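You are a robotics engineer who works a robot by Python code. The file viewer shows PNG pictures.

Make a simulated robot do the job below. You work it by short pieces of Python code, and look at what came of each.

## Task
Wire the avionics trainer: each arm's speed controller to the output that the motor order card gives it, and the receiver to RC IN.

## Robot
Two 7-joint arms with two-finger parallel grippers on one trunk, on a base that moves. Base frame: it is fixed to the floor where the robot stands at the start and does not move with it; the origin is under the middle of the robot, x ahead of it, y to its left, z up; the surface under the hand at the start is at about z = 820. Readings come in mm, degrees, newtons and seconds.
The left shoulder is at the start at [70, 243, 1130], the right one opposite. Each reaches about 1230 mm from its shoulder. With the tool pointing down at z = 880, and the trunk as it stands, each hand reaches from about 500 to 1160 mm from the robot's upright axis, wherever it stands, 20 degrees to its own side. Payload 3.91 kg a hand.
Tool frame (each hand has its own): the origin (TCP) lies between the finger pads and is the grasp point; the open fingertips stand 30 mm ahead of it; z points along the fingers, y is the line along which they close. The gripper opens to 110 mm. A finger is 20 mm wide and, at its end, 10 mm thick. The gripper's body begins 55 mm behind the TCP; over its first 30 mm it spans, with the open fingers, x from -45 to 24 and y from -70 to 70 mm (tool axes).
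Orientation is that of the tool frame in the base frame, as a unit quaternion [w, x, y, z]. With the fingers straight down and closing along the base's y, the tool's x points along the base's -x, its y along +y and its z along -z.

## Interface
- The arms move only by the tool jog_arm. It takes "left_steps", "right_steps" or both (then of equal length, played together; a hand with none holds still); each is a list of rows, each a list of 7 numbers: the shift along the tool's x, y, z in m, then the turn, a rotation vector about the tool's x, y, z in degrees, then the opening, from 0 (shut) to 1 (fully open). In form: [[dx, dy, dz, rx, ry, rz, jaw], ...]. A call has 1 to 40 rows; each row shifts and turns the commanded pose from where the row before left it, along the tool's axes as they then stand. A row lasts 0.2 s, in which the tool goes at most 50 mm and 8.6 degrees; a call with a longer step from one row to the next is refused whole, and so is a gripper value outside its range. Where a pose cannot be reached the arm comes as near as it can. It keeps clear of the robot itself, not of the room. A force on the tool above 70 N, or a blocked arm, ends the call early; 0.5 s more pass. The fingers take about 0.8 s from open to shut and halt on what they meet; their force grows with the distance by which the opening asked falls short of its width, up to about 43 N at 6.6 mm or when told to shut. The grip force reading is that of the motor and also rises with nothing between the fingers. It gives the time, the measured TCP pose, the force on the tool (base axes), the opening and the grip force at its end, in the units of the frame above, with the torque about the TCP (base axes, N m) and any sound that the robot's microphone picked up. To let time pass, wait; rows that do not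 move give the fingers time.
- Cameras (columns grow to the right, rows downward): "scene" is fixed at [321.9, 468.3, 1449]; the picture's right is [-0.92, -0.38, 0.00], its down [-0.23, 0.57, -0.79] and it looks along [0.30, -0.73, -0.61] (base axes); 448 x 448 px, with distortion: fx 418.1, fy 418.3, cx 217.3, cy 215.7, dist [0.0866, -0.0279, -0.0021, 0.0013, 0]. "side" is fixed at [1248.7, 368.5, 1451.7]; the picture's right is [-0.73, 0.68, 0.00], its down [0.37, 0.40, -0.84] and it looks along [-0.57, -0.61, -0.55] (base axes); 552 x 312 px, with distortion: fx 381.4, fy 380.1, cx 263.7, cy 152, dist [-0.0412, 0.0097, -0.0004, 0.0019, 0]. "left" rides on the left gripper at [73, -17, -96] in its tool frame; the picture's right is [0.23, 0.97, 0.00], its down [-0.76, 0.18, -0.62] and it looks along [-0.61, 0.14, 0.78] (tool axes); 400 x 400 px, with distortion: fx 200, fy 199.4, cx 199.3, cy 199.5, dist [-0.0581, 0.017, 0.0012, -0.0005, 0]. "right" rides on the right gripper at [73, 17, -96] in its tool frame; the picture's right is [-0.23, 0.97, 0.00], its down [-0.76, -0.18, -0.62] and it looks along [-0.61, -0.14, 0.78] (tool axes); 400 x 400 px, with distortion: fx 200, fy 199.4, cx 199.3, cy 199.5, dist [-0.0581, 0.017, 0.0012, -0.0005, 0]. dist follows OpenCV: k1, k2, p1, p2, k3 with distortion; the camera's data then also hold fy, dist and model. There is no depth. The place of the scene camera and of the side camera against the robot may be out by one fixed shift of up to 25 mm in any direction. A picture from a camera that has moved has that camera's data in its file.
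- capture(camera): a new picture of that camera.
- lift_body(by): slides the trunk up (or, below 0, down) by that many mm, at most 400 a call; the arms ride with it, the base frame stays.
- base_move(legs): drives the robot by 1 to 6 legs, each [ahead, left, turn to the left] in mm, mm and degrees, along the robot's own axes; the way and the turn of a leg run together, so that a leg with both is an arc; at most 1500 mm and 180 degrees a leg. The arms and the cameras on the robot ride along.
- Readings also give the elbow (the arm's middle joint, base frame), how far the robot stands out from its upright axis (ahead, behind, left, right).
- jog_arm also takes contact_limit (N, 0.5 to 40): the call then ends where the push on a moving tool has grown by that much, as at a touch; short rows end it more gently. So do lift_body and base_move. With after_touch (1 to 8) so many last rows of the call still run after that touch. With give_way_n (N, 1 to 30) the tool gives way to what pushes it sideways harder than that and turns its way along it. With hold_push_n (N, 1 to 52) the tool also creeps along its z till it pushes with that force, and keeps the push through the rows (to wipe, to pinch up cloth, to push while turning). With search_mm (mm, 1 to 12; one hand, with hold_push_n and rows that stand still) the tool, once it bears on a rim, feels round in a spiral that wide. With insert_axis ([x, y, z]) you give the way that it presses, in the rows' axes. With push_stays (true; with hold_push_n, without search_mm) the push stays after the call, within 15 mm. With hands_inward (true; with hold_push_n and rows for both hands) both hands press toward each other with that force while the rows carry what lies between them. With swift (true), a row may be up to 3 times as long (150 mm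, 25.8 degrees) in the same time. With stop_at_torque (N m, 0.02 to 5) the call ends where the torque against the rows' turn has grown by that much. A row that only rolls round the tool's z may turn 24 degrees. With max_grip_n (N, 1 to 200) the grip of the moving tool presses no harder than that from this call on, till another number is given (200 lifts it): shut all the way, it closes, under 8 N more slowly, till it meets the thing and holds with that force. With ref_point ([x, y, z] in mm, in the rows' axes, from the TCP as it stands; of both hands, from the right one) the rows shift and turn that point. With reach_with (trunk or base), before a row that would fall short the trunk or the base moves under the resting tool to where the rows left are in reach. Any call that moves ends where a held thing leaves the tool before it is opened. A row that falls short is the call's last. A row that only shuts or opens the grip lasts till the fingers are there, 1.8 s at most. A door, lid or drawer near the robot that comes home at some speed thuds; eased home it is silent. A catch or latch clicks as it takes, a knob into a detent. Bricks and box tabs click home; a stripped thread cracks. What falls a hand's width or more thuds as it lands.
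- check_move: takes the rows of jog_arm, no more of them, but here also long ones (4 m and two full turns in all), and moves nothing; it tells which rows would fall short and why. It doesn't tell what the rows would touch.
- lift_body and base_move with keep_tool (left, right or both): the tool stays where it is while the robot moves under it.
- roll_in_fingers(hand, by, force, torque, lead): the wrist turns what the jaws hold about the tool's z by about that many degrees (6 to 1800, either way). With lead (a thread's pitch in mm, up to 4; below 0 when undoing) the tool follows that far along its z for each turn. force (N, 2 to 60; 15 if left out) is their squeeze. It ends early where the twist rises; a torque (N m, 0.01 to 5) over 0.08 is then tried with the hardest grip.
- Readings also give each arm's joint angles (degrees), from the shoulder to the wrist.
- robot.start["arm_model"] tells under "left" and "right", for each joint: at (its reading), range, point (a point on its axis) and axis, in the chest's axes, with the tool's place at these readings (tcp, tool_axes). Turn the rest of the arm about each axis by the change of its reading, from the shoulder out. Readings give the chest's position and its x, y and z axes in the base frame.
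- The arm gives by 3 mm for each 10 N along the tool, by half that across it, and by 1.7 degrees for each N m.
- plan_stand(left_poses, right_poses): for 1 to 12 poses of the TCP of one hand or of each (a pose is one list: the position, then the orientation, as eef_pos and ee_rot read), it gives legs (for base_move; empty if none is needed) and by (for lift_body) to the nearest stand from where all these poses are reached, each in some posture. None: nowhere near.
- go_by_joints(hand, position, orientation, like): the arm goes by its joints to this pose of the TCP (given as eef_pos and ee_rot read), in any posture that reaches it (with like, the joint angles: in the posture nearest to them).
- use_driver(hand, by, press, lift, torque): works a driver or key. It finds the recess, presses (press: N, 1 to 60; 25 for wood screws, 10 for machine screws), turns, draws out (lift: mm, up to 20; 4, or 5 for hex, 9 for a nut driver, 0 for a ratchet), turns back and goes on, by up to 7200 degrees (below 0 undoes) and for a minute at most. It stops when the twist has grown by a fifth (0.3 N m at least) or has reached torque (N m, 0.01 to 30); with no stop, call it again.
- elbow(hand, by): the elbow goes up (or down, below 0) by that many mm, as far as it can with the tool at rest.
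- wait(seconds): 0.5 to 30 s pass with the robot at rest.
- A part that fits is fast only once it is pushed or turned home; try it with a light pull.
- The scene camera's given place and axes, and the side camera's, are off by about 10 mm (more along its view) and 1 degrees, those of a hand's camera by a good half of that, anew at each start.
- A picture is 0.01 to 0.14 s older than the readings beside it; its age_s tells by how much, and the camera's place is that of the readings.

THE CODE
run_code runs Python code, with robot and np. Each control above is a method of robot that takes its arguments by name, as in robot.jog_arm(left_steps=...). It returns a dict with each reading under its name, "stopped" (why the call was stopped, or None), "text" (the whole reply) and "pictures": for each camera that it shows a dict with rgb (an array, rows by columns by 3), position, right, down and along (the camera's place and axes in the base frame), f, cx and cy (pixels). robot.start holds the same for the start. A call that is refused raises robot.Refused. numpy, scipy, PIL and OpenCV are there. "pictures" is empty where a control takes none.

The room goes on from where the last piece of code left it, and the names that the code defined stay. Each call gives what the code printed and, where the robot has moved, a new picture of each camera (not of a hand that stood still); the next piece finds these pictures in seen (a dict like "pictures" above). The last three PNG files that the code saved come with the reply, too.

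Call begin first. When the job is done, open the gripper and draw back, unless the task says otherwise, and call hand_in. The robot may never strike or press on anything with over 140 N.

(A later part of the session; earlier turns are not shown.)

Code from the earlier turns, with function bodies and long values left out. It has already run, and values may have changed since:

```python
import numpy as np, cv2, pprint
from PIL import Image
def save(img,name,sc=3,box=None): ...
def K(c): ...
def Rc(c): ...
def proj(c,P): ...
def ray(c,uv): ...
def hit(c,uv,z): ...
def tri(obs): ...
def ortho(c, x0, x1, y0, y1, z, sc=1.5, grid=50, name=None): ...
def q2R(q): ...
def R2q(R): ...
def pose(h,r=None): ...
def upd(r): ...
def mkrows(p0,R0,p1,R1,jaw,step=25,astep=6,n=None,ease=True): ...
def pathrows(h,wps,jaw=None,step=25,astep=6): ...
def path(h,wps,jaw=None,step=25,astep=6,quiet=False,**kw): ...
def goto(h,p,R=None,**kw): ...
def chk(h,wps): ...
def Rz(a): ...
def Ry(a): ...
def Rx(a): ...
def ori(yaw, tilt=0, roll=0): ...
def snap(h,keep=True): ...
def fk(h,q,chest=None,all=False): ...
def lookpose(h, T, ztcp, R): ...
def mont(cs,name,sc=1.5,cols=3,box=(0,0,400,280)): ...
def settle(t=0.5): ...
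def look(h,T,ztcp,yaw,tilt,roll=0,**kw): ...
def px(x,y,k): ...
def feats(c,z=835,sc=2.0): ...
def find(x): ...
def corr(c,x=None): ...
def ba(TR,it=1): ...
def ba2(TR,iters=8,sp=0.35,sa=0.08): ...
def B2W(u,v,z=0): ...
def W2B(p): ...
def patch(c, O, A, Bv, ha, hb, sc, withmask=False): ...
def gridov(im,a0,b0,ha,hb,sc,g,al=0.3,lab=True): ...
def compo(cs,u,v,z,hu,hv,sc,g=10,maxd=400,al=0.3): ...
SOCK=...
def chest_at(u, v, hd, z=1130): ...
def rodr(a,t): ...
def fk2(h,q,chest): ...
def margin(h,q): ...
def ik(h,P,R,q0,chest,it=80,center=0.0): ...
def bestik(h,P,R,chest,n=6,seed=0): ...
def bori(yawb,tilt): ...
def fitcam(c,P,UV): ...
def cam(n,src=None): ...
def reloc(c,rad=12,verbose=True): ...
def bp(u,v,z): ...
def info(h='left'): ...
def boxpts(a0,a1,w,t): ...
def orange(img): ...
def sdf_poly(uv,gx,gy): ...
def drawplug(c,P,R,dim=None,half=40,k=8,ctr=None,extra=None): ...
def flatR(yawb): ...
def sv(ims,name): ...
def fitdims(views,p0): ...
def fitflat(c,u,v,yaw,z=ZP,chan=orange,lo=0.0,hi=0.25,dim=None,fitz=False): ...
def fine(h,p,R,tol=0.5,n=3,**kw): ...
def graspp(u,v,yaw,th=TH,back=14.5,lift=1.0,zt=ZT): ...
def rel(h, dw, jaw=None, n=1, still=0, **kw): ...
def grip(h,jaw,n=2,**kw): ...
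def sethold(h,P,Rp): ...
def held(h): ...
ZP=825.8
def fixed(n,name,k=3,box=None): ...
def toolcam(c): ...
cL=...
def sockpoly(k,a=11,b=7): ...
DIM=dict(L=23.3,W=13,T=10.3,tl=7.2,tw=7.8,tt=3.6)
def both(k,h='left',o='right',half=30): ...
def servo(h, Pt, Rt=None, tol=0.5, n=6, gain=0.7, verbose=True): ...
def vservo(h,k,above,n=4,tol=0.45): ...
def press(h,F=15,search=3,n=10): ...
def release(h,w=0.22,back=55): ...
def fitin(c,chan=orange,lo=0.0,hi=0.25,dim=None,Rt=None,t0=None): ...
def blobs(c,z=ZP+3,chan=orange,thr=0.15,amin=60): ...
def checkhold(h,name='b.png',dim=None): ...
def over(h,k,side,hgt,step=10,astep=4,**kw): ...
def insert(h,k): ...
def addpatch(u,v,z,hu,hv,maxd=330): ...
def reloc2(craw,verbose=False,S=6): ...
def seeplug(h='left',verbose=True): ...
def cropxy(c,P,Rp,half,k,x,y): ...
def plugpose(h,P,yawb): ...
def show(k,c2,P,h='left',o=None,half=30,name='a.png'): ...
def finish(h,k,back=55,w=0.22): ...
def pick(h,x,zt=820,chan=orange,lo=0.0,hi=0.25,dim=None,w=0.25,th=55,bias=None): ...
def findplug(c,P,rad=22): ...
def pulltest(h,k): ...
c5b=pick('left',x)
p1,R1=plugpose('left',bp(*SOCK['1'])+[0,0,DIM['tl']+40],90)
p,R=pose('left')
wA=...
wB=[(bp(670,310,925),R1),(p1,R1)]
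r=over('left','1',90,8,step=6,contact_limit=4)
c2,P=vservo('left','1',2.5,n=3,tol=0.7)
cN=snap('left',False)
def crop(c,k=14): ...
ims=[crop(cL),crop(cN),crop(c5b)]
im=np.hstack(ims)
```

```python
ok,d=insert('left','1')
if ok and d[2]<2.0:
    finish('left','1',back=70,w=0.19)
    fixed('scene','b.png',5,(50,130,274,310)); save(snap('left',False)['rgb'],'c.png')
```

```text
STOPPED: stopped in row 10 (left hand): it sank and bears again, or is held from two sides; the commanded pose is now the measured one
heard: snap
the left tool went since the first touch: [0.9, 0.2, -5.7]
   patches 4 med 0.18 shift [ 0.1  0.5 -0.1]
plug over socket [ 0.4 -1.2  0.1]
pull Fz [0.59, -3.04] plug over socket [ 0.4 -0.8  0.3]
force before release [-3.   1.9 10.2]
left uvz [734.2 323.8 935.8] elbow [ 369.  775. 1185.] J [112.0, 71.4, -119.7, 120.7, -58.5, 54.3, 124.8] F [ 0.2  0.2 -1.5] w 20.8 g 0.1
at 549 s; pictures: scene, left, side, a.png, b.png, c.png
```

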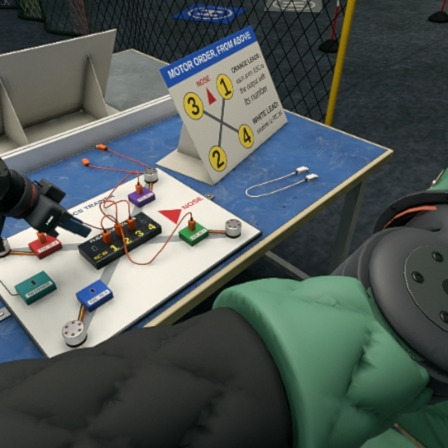

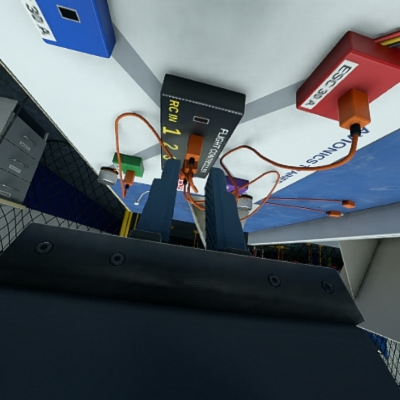

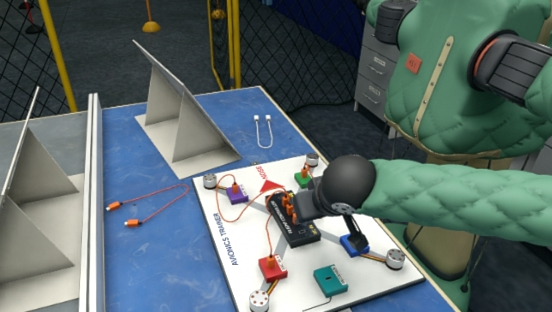

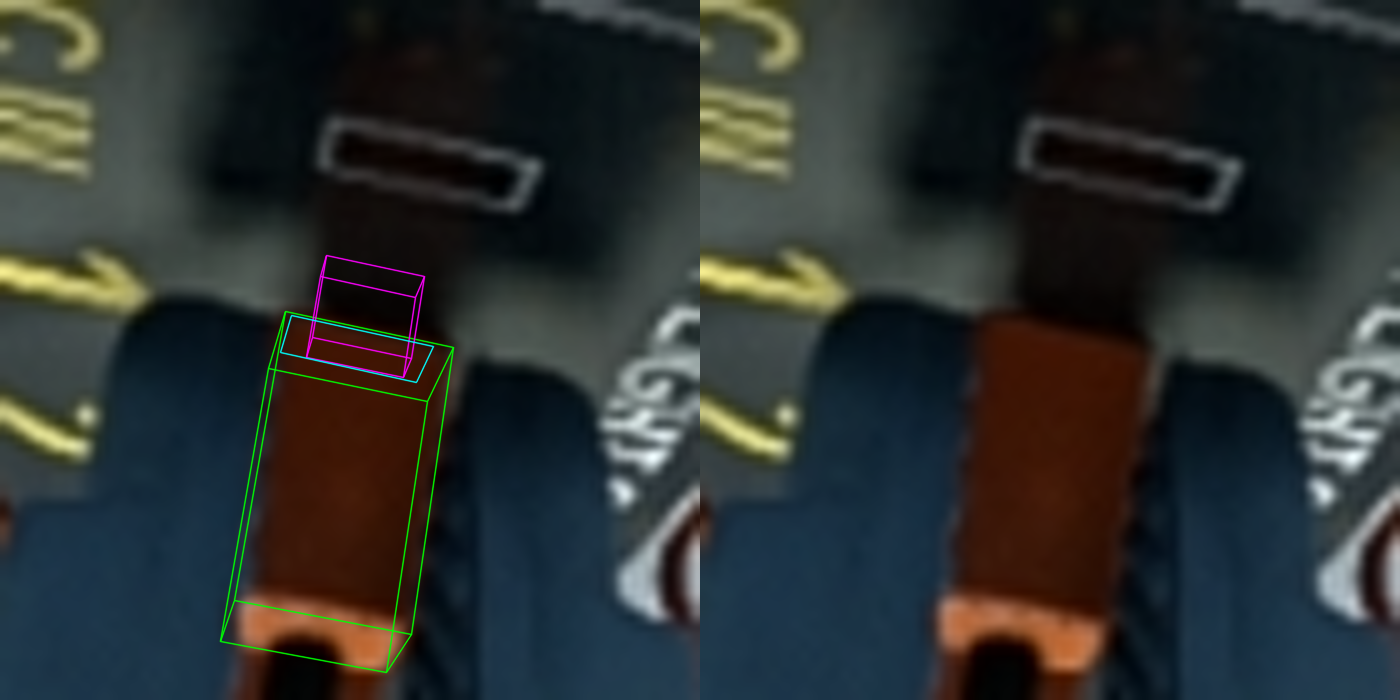

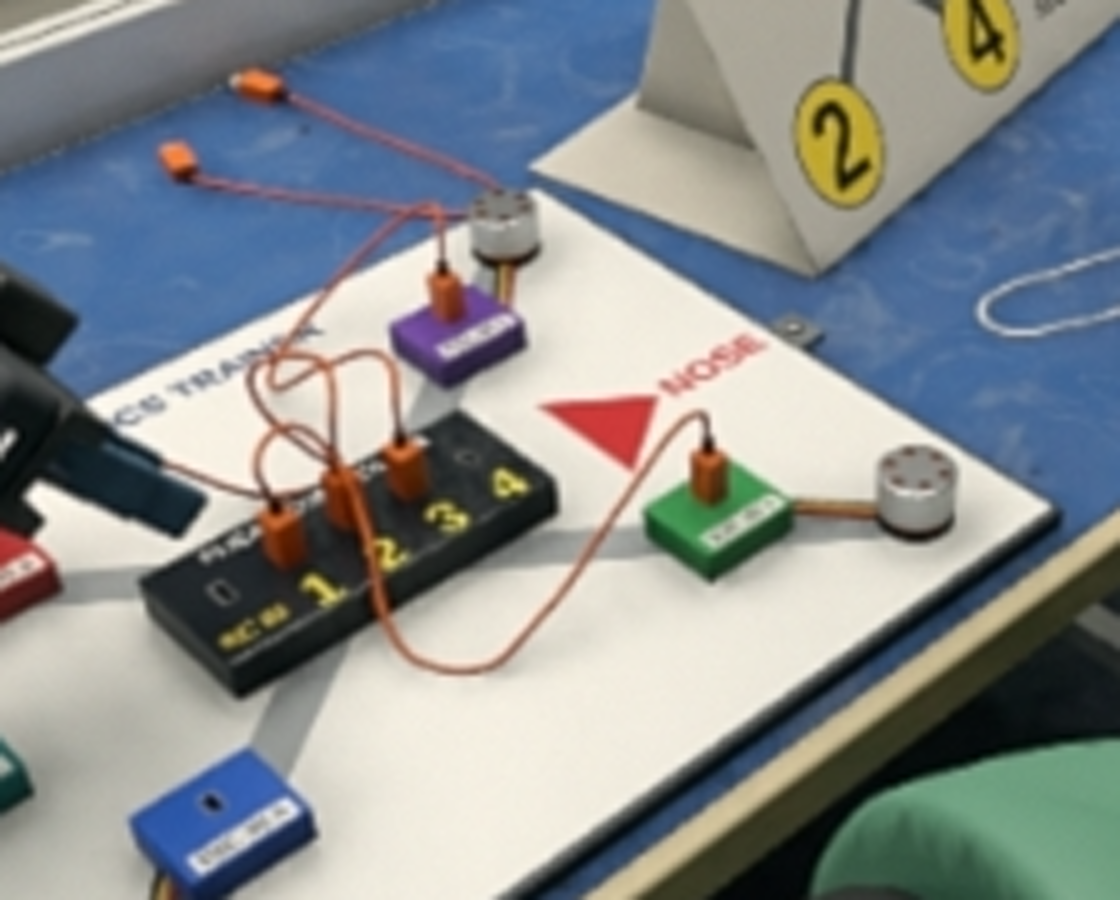

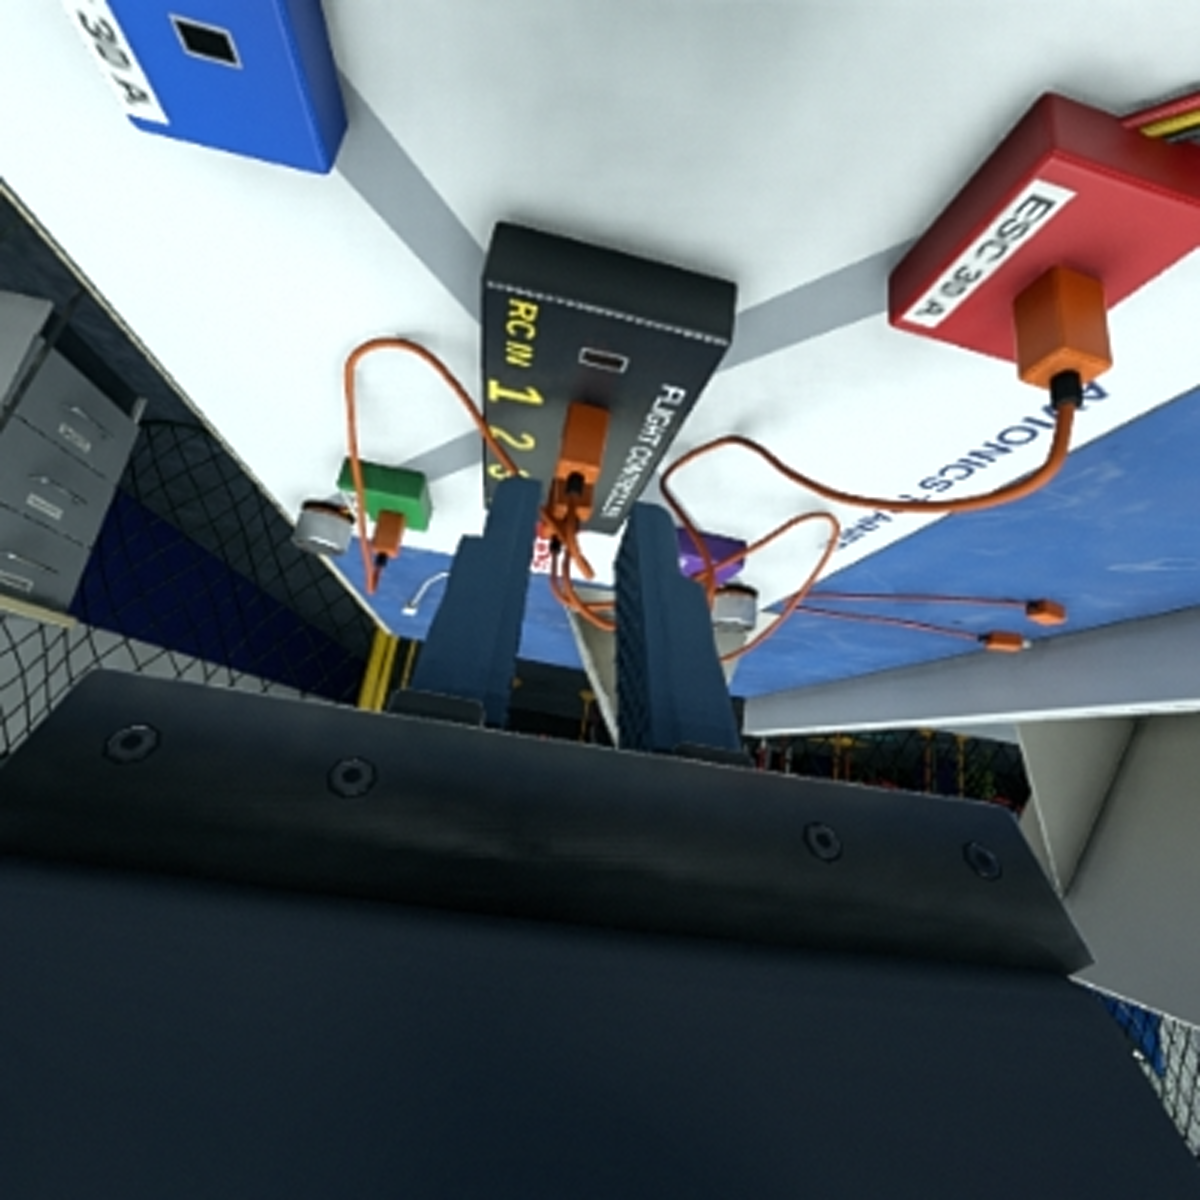

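```python
goto('left',bp(760,350,1020),bori(80,-25),quiet=True)
p,R=graspp(1085,116,-15,lift=50)
wps=[(bp(960,220,1020),bori(10,20)),(p,R)]
r=chk('left',wps+[(p-[0,0,50],R)])
if 'every row' in r['text']:
    path('left',wps,jaw=0.25,quiet=True,step=20,astep=5); settle(); info()
    c=corr(snap('left',False)); print(blobs(c)); x=fitflat(c,1085,116,-15); print(x)
    sv(drawplug(c,bp(x[0],x[1],ZP),flatR(x[2]),half=40),'b.png')
    pp,RR=pose('left'); print('wrist',W2B(pp-RR[:,2]*190))
    fixed('side','c.png',4,(80,60,400,280));
```

```text
every row is in reach
left uvz [1052.6  126.   892.1] elbow [ 634.  554. 1193.] J [100.7, 34.7, -117.6, 98.4, -146.7, 41.5, 85.5] F [-0.2  0.4 -0.3] w 27.3 g 0.0
[([1112.9, 44.1], np.float64(2.6), 317), ([1075.1, 118.5], np.float64(163.3), 349)]
[1087.13706947  115.38976927  -14.12398013]
wrist [ 901.69555316  165.98664323 1000.34945597]
at 557 s; pictures: scene, left, side, b.png, c.png
```

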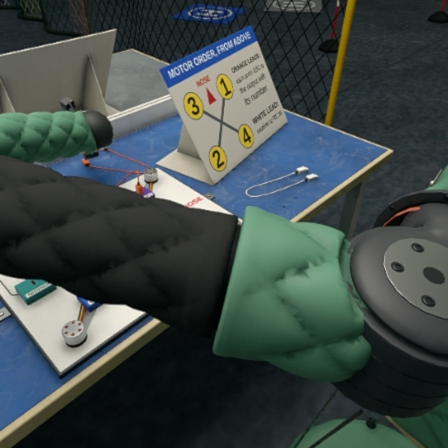

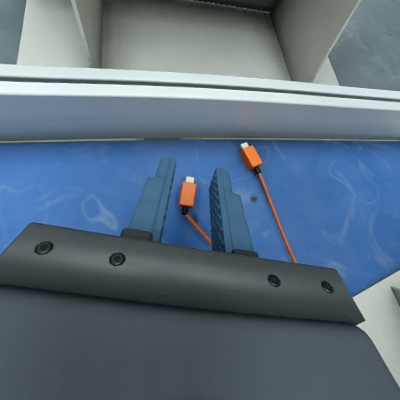

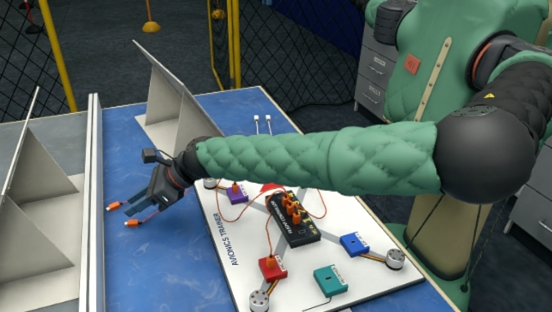

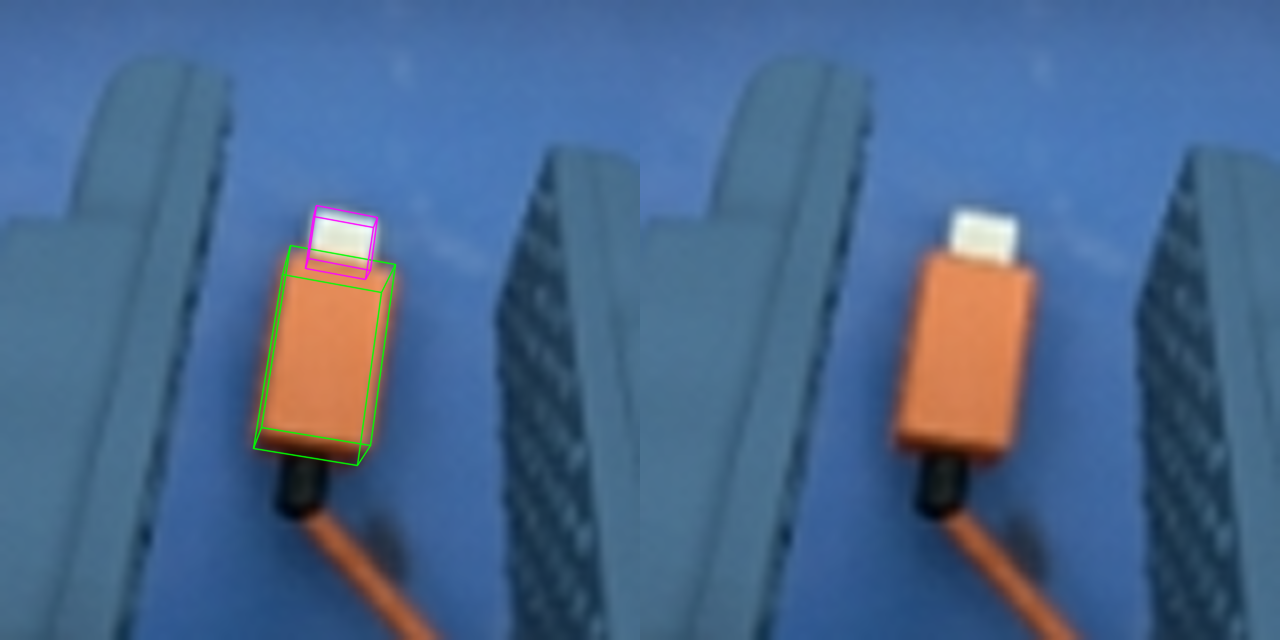

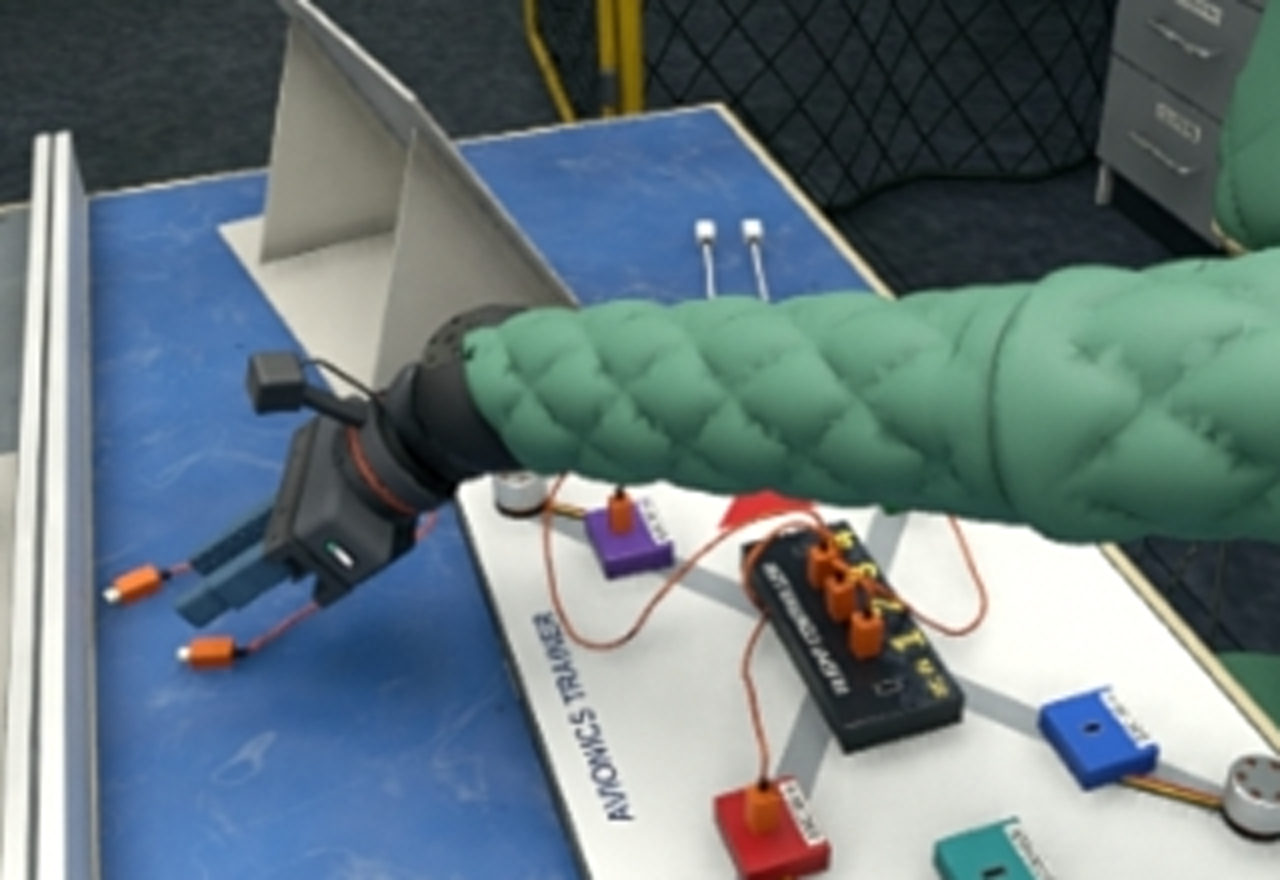

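```python
c5b=pick('left',x)
if c5b is not None:
    p,R=pose('left')
    wps=[(p+B2W(0,0,80),R),(bp(1050,110,1080),bori(-10,35)),(bp(1060,100,1270),bori(0,25))]
    r=chk('left',wps)
    if 'every row' in r['text']:
        path('left',wps,step=8,astep=3,quiet=True); settle(1.5); info()
        b=fixed('side','b.png',4,(0,40,300,290))
```

```text
fit [1086.5  116.1  -13.4]
to go [  0.4  -0.  -13.9]
STOPPED: stopped in row 13 (left hand): the force on the tool changed by as much as was asked; the commanded pose now lies on the row's line, as far along as the tool got
corner z 820.6
left uvz [1055.   123.2  846.8] elbow [ 644.  544. 1163.] J [96.7, 33.6, -117.2, 96.6, -150.4, 42.6, 88.3] F [-0.1 -0.4  0.3] w 12.8 g 43.0
in hand [ 0.3 -0.1]
every row is in reach
left uvz [1060.5  102.6 1269.9] elbow [ 610.  451. 1401.] J [123.8, 22.9, -109.8, 74.7, -78.0, 76.3, 49.4] F [ 0.2 -0.7 -0.9] w 12.8 g 43.0
at 581 s; pictures: scene, left, side, a.png, b.png
```

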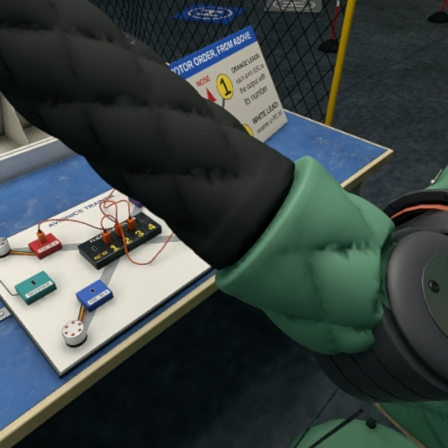

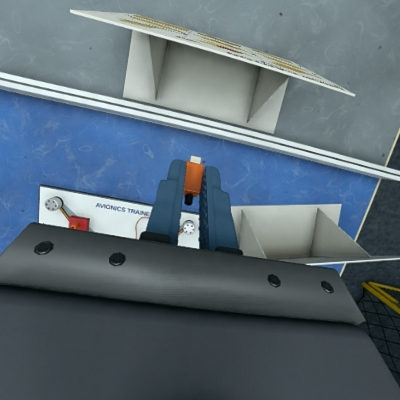

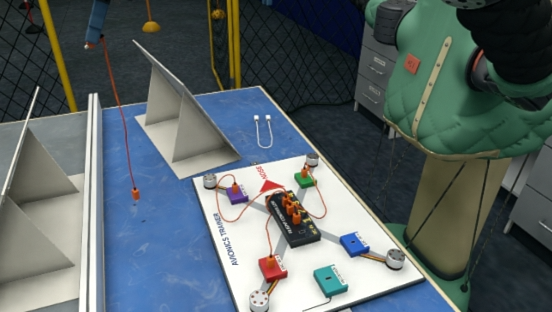

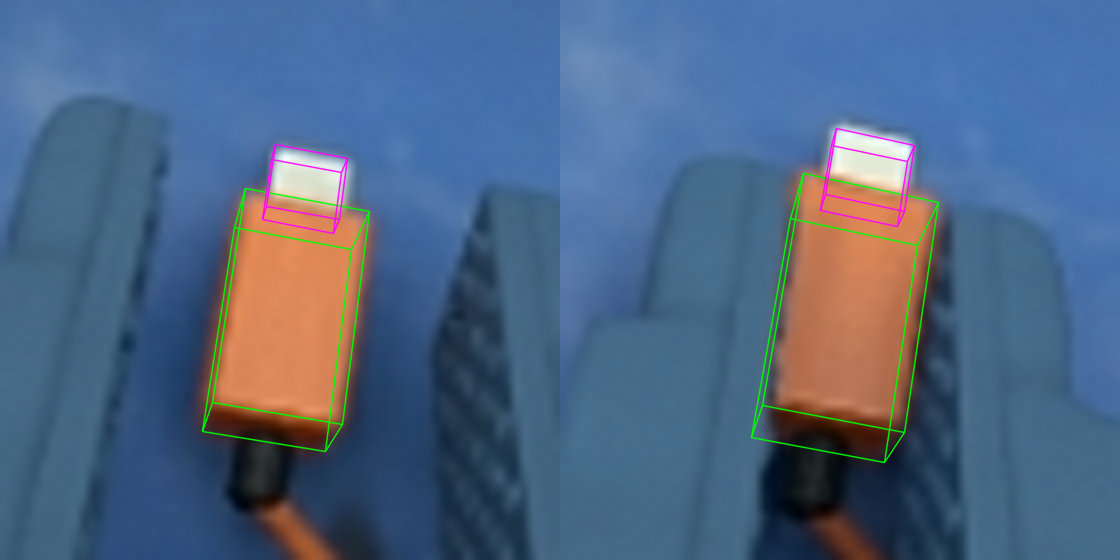

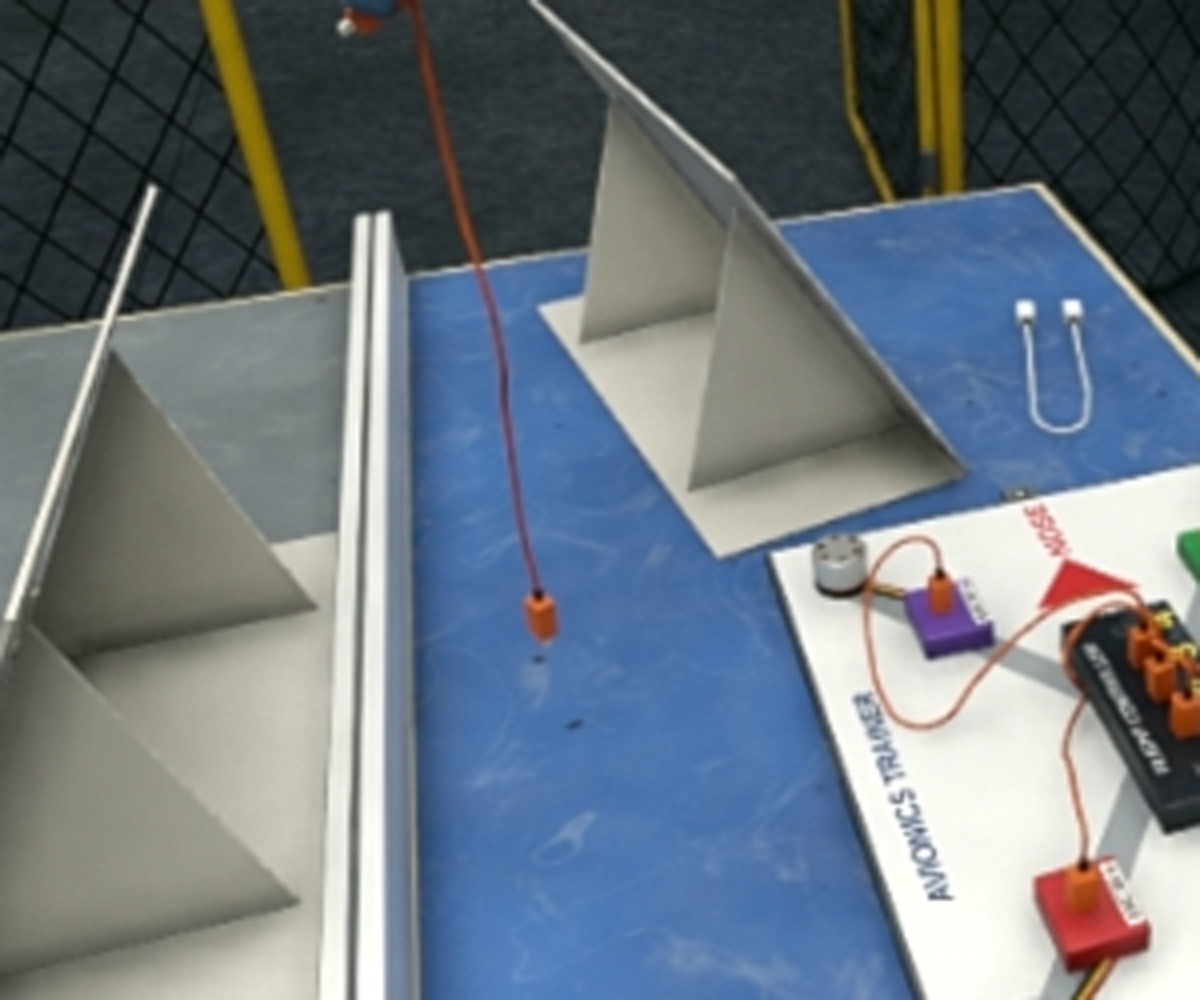

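```python
R=bori(0,25)
pb,Rb=plugpose('left',bp(*SOCK['blue'])+[0,0,DIM['tl']+45],90)
wA=[(bp(1030,540,1270),R),(bp(880,548,1260),R)]
wB=[(bp(876,548,1208),R),(bp(835,548,1187),R),(bp(760,548,1135),R),(bp(700,535,1070),bori(10,10))]
wC=[(bp(660,470,1000),bori(50,-15)),(pb,Rb)]
r=chk('left',wA+wB+wC+[(pb-[0,0,50],Rb)])
if 'every row' in r['text']:
    path('left',wA,step=8,quiet=True); settle(3); info()
    path('left',wB,step=4,astep=3,quiet=True); settle(); info()
    save(snap('left',False)['rgb'],'b.png')
    path('left',wC,step=6,astep=4,quiet=True); settle(); info()
    save(snap('left',False)['rgb'],'c.png')
```

```text
every row is in reach
left uvz [ 878.2  549.3 1255.9] elbow [ 360.  758. 1288.] J [135.4, 67.0, -114.2, 97.9, -83.3, 83.5, 29.1] F [ 0.3 -0.4 -0.3] w 12.8 g 43.0
left uvz [ 697.4  533.  1070.8] elbow [ 254.  805. 1169.] J [130.7, 84.1, -116.5, 122.7, -86.5, 92.6, 47.9] F [-0.1  0.4  0.4] w 12.8 g 43.2
left uvz [646.9 375.3 936.1] elbow [ 261.  806. 1144.] J [114.1, 84.4, -119.6, 129.3, -63.5, 60.5, 125.6] F [ 0.5 -0.7 -0.2] w 12.8 g 42.9
at 626 s; pictures: scene, left, side, b.png, c.png
```

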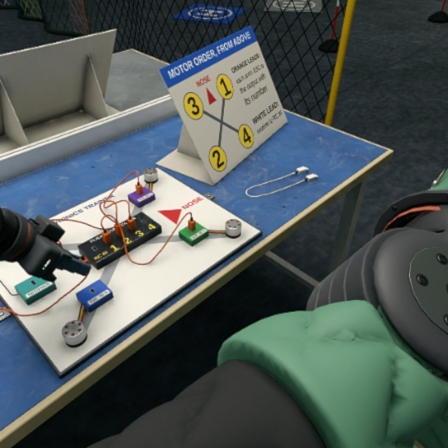

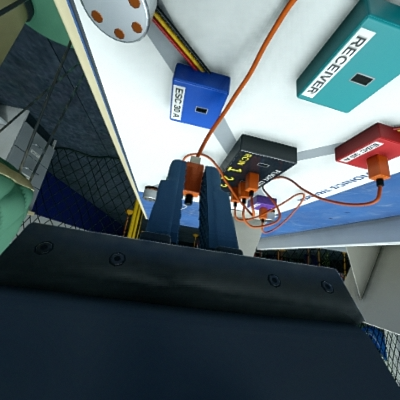

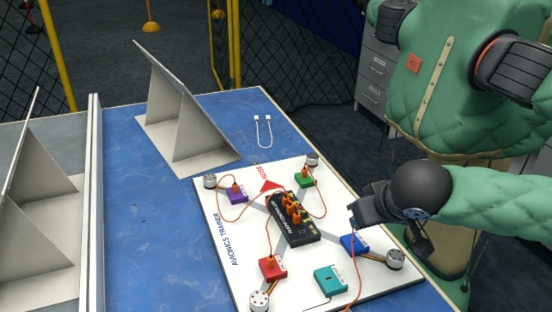

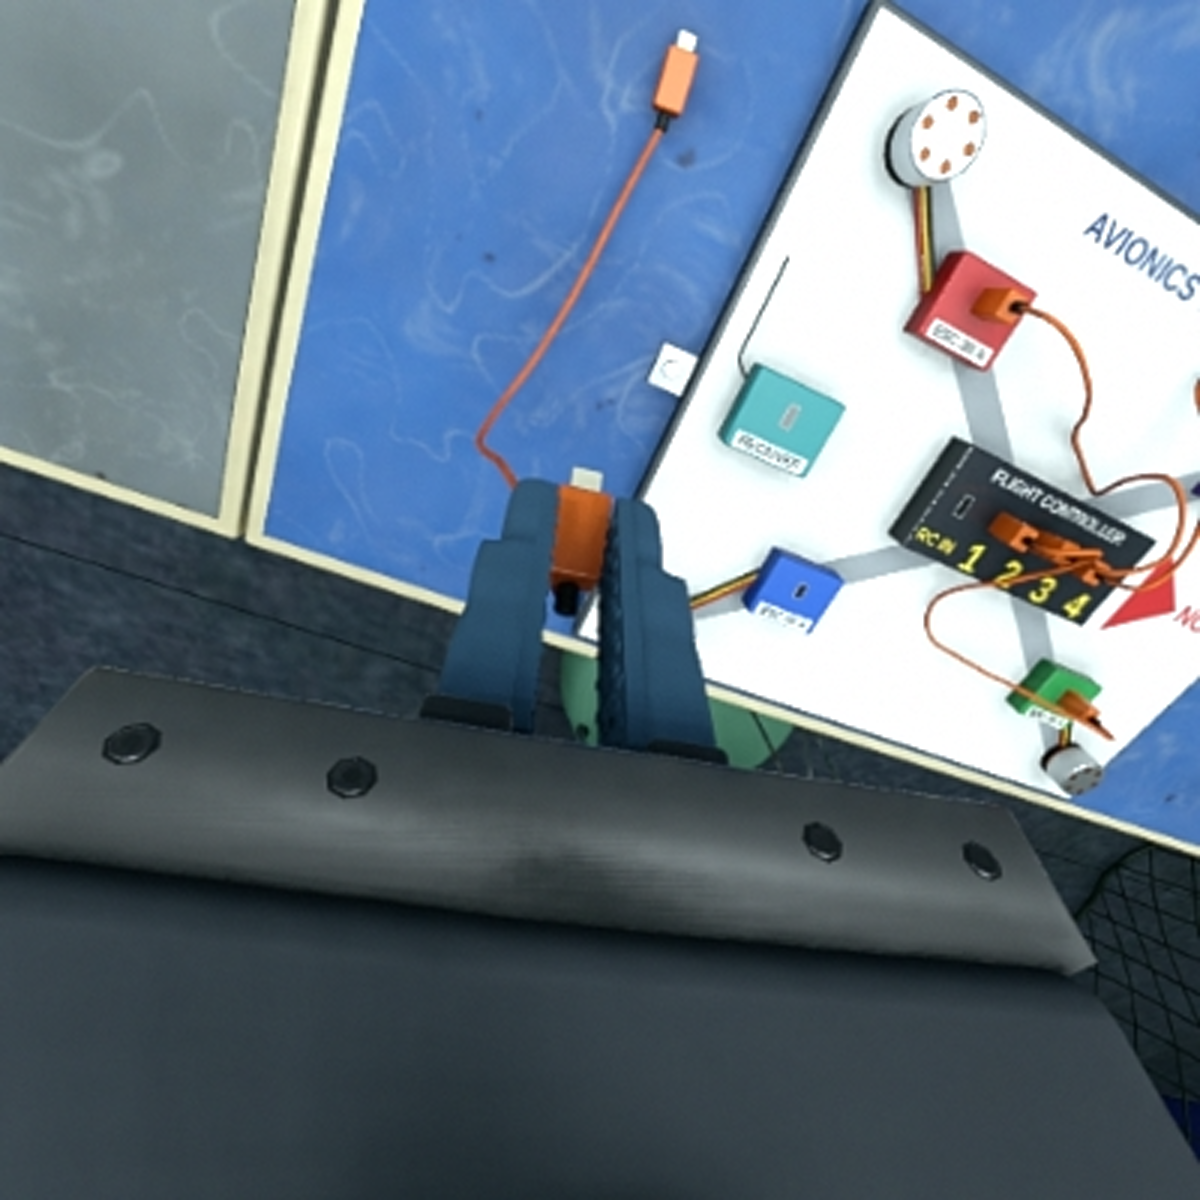

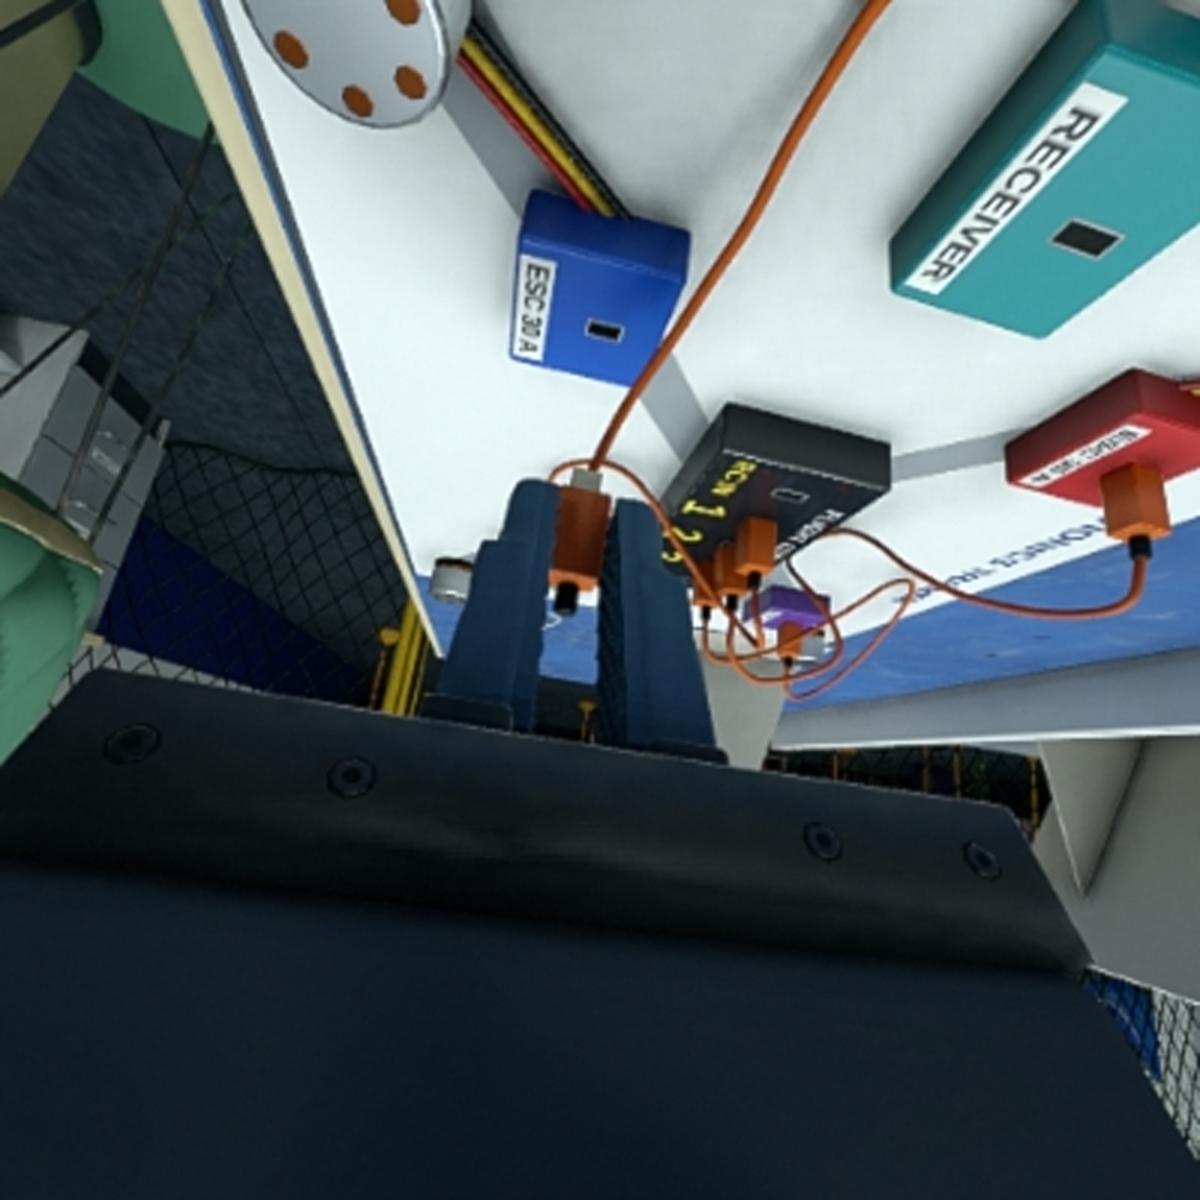

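```python
pb2,Rb2=plugpose('left',bp(*SOCK['blue'])+[0,0,DIM['tl']+45],-90)
wps=[(bp(665,420,1010),bori(60,-20)),(bp(680,420,1020),bori(-10,-10)),(bp(665,390,1000),bori(-70,-25)),(pb2,Rb2)]
r=chk('left',wps+[(pb2-[0,0,55],Rb2)])
if 'every row' in r['text']:
    path('left',wps,step=6,astep=4,quiet=True); settle(); info()
    save(snap('left',False)['rgb'],'c.png'); fixed('side','b.png',5,(230,130,460,312))
```

```text
every row is in reach
left uvz [645.4 337.2 937.3] elbow [ 507.  685. 1251.] J [114.9, 52.7, -122.2, 135.1, -94.9, 105.6, -11.7] F [-0.7  0.1  0.1] w 12.8 g 42.6
at 640 s; pictures: scene, left, side, c.png, b.png
```

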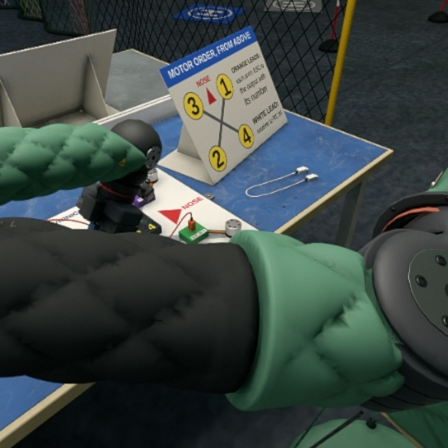

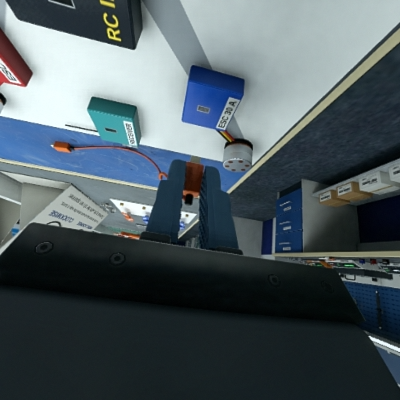

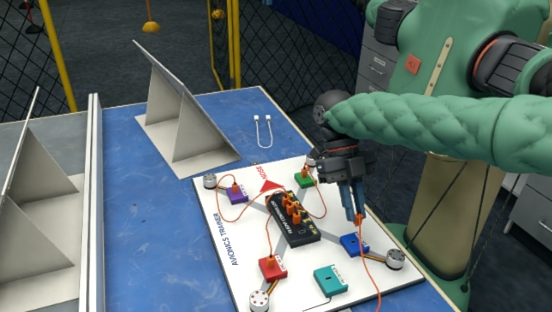

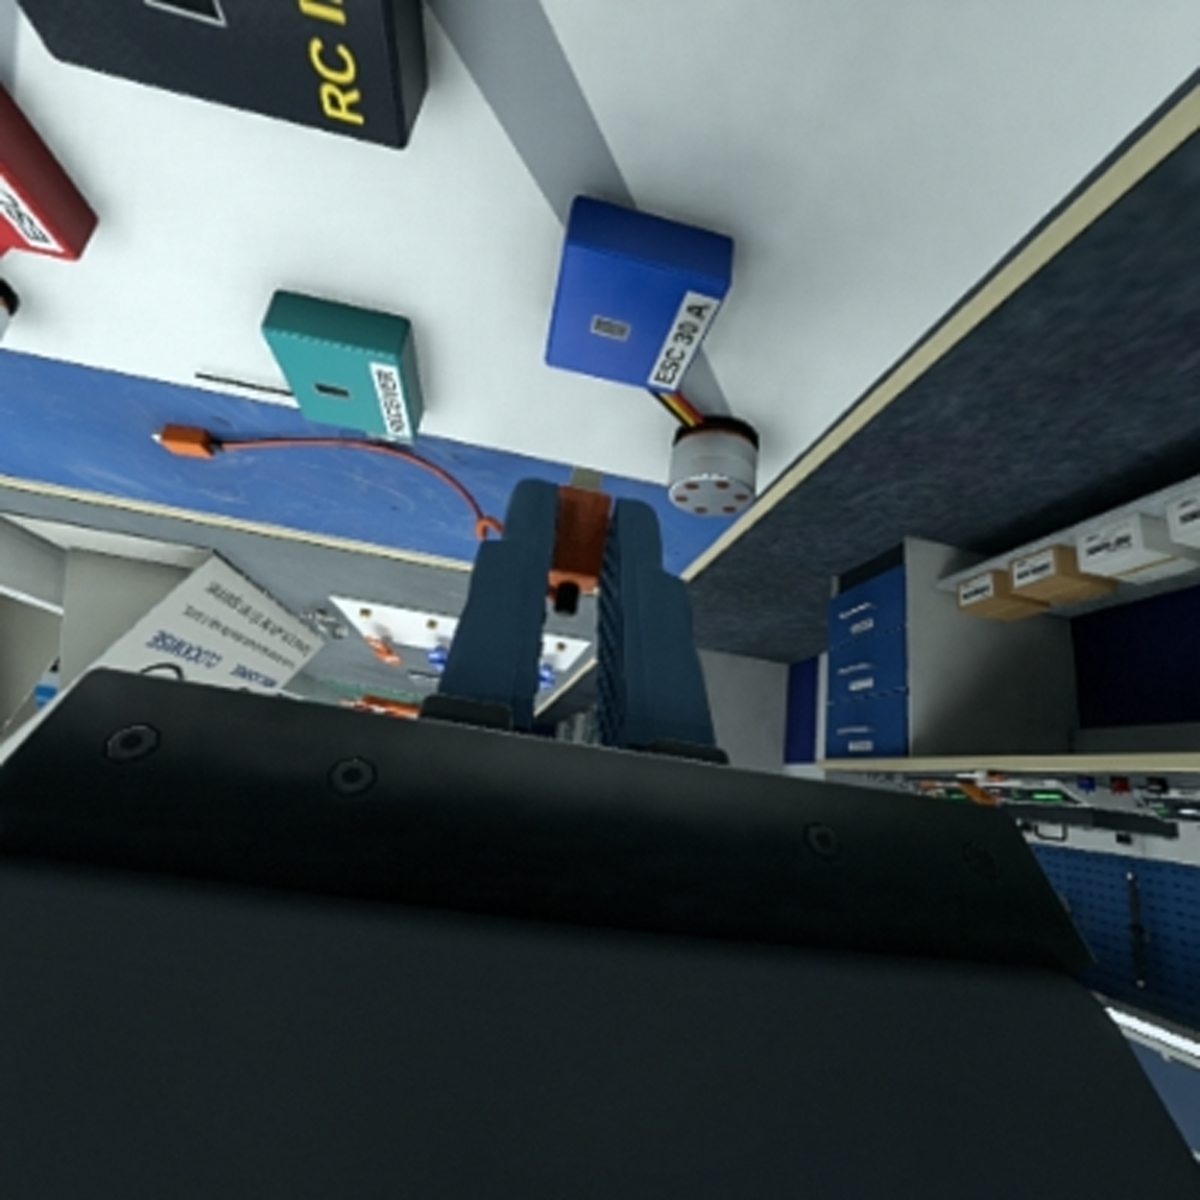

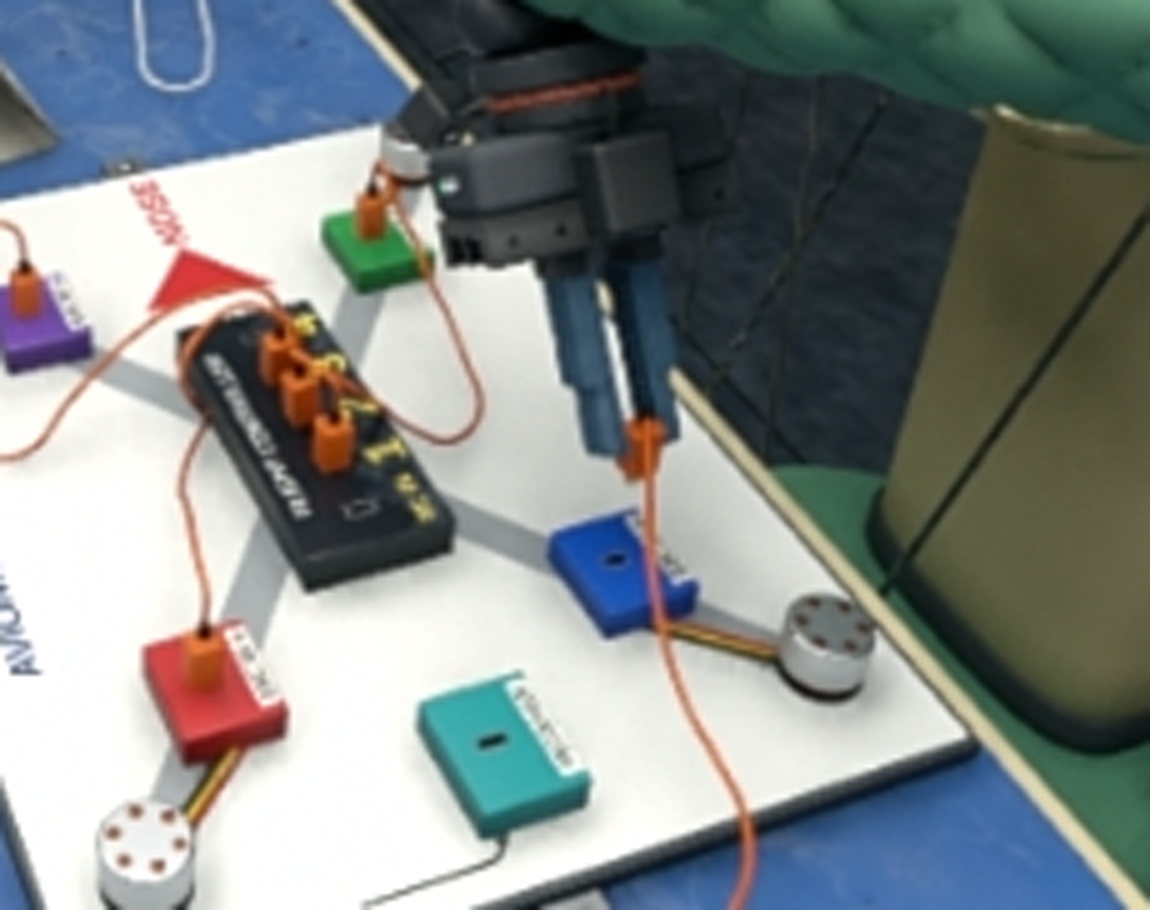

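```python
r=over('left','blue',-90,9,step=6,contact_limit=4); info()
c2,P=vservo('left','blue',2.5,n=3,tol=0.7); show('blue',c2,P,half=40)
fixed('side','b.png',5,(230,130,460,312));
```

```text
left uvz [646.2 336.8 899.3] elbow [ 519.  678. 1241.] J [111.4, 51.7, -124.2, 134.8, -99.2, 103.7, -10.1] F [ 0.1 -0.5 -1.3] w 12.8 g 42.8
   patches 3 med 0.08 shift [ 0.1 -0.9 -0.4]
  seen off [-0.3  1.9  7.3] read off [1.1 0.5 5.6]
   patches 2 med 0.04 shift [ 1.  -1.1 -0.9]
  seen off [-0.4 -0.2 -0.3] read off [ 0.3 -1.7 -0.9]
at 643 s; pictures: scene, left, side, a.png, b.png
```

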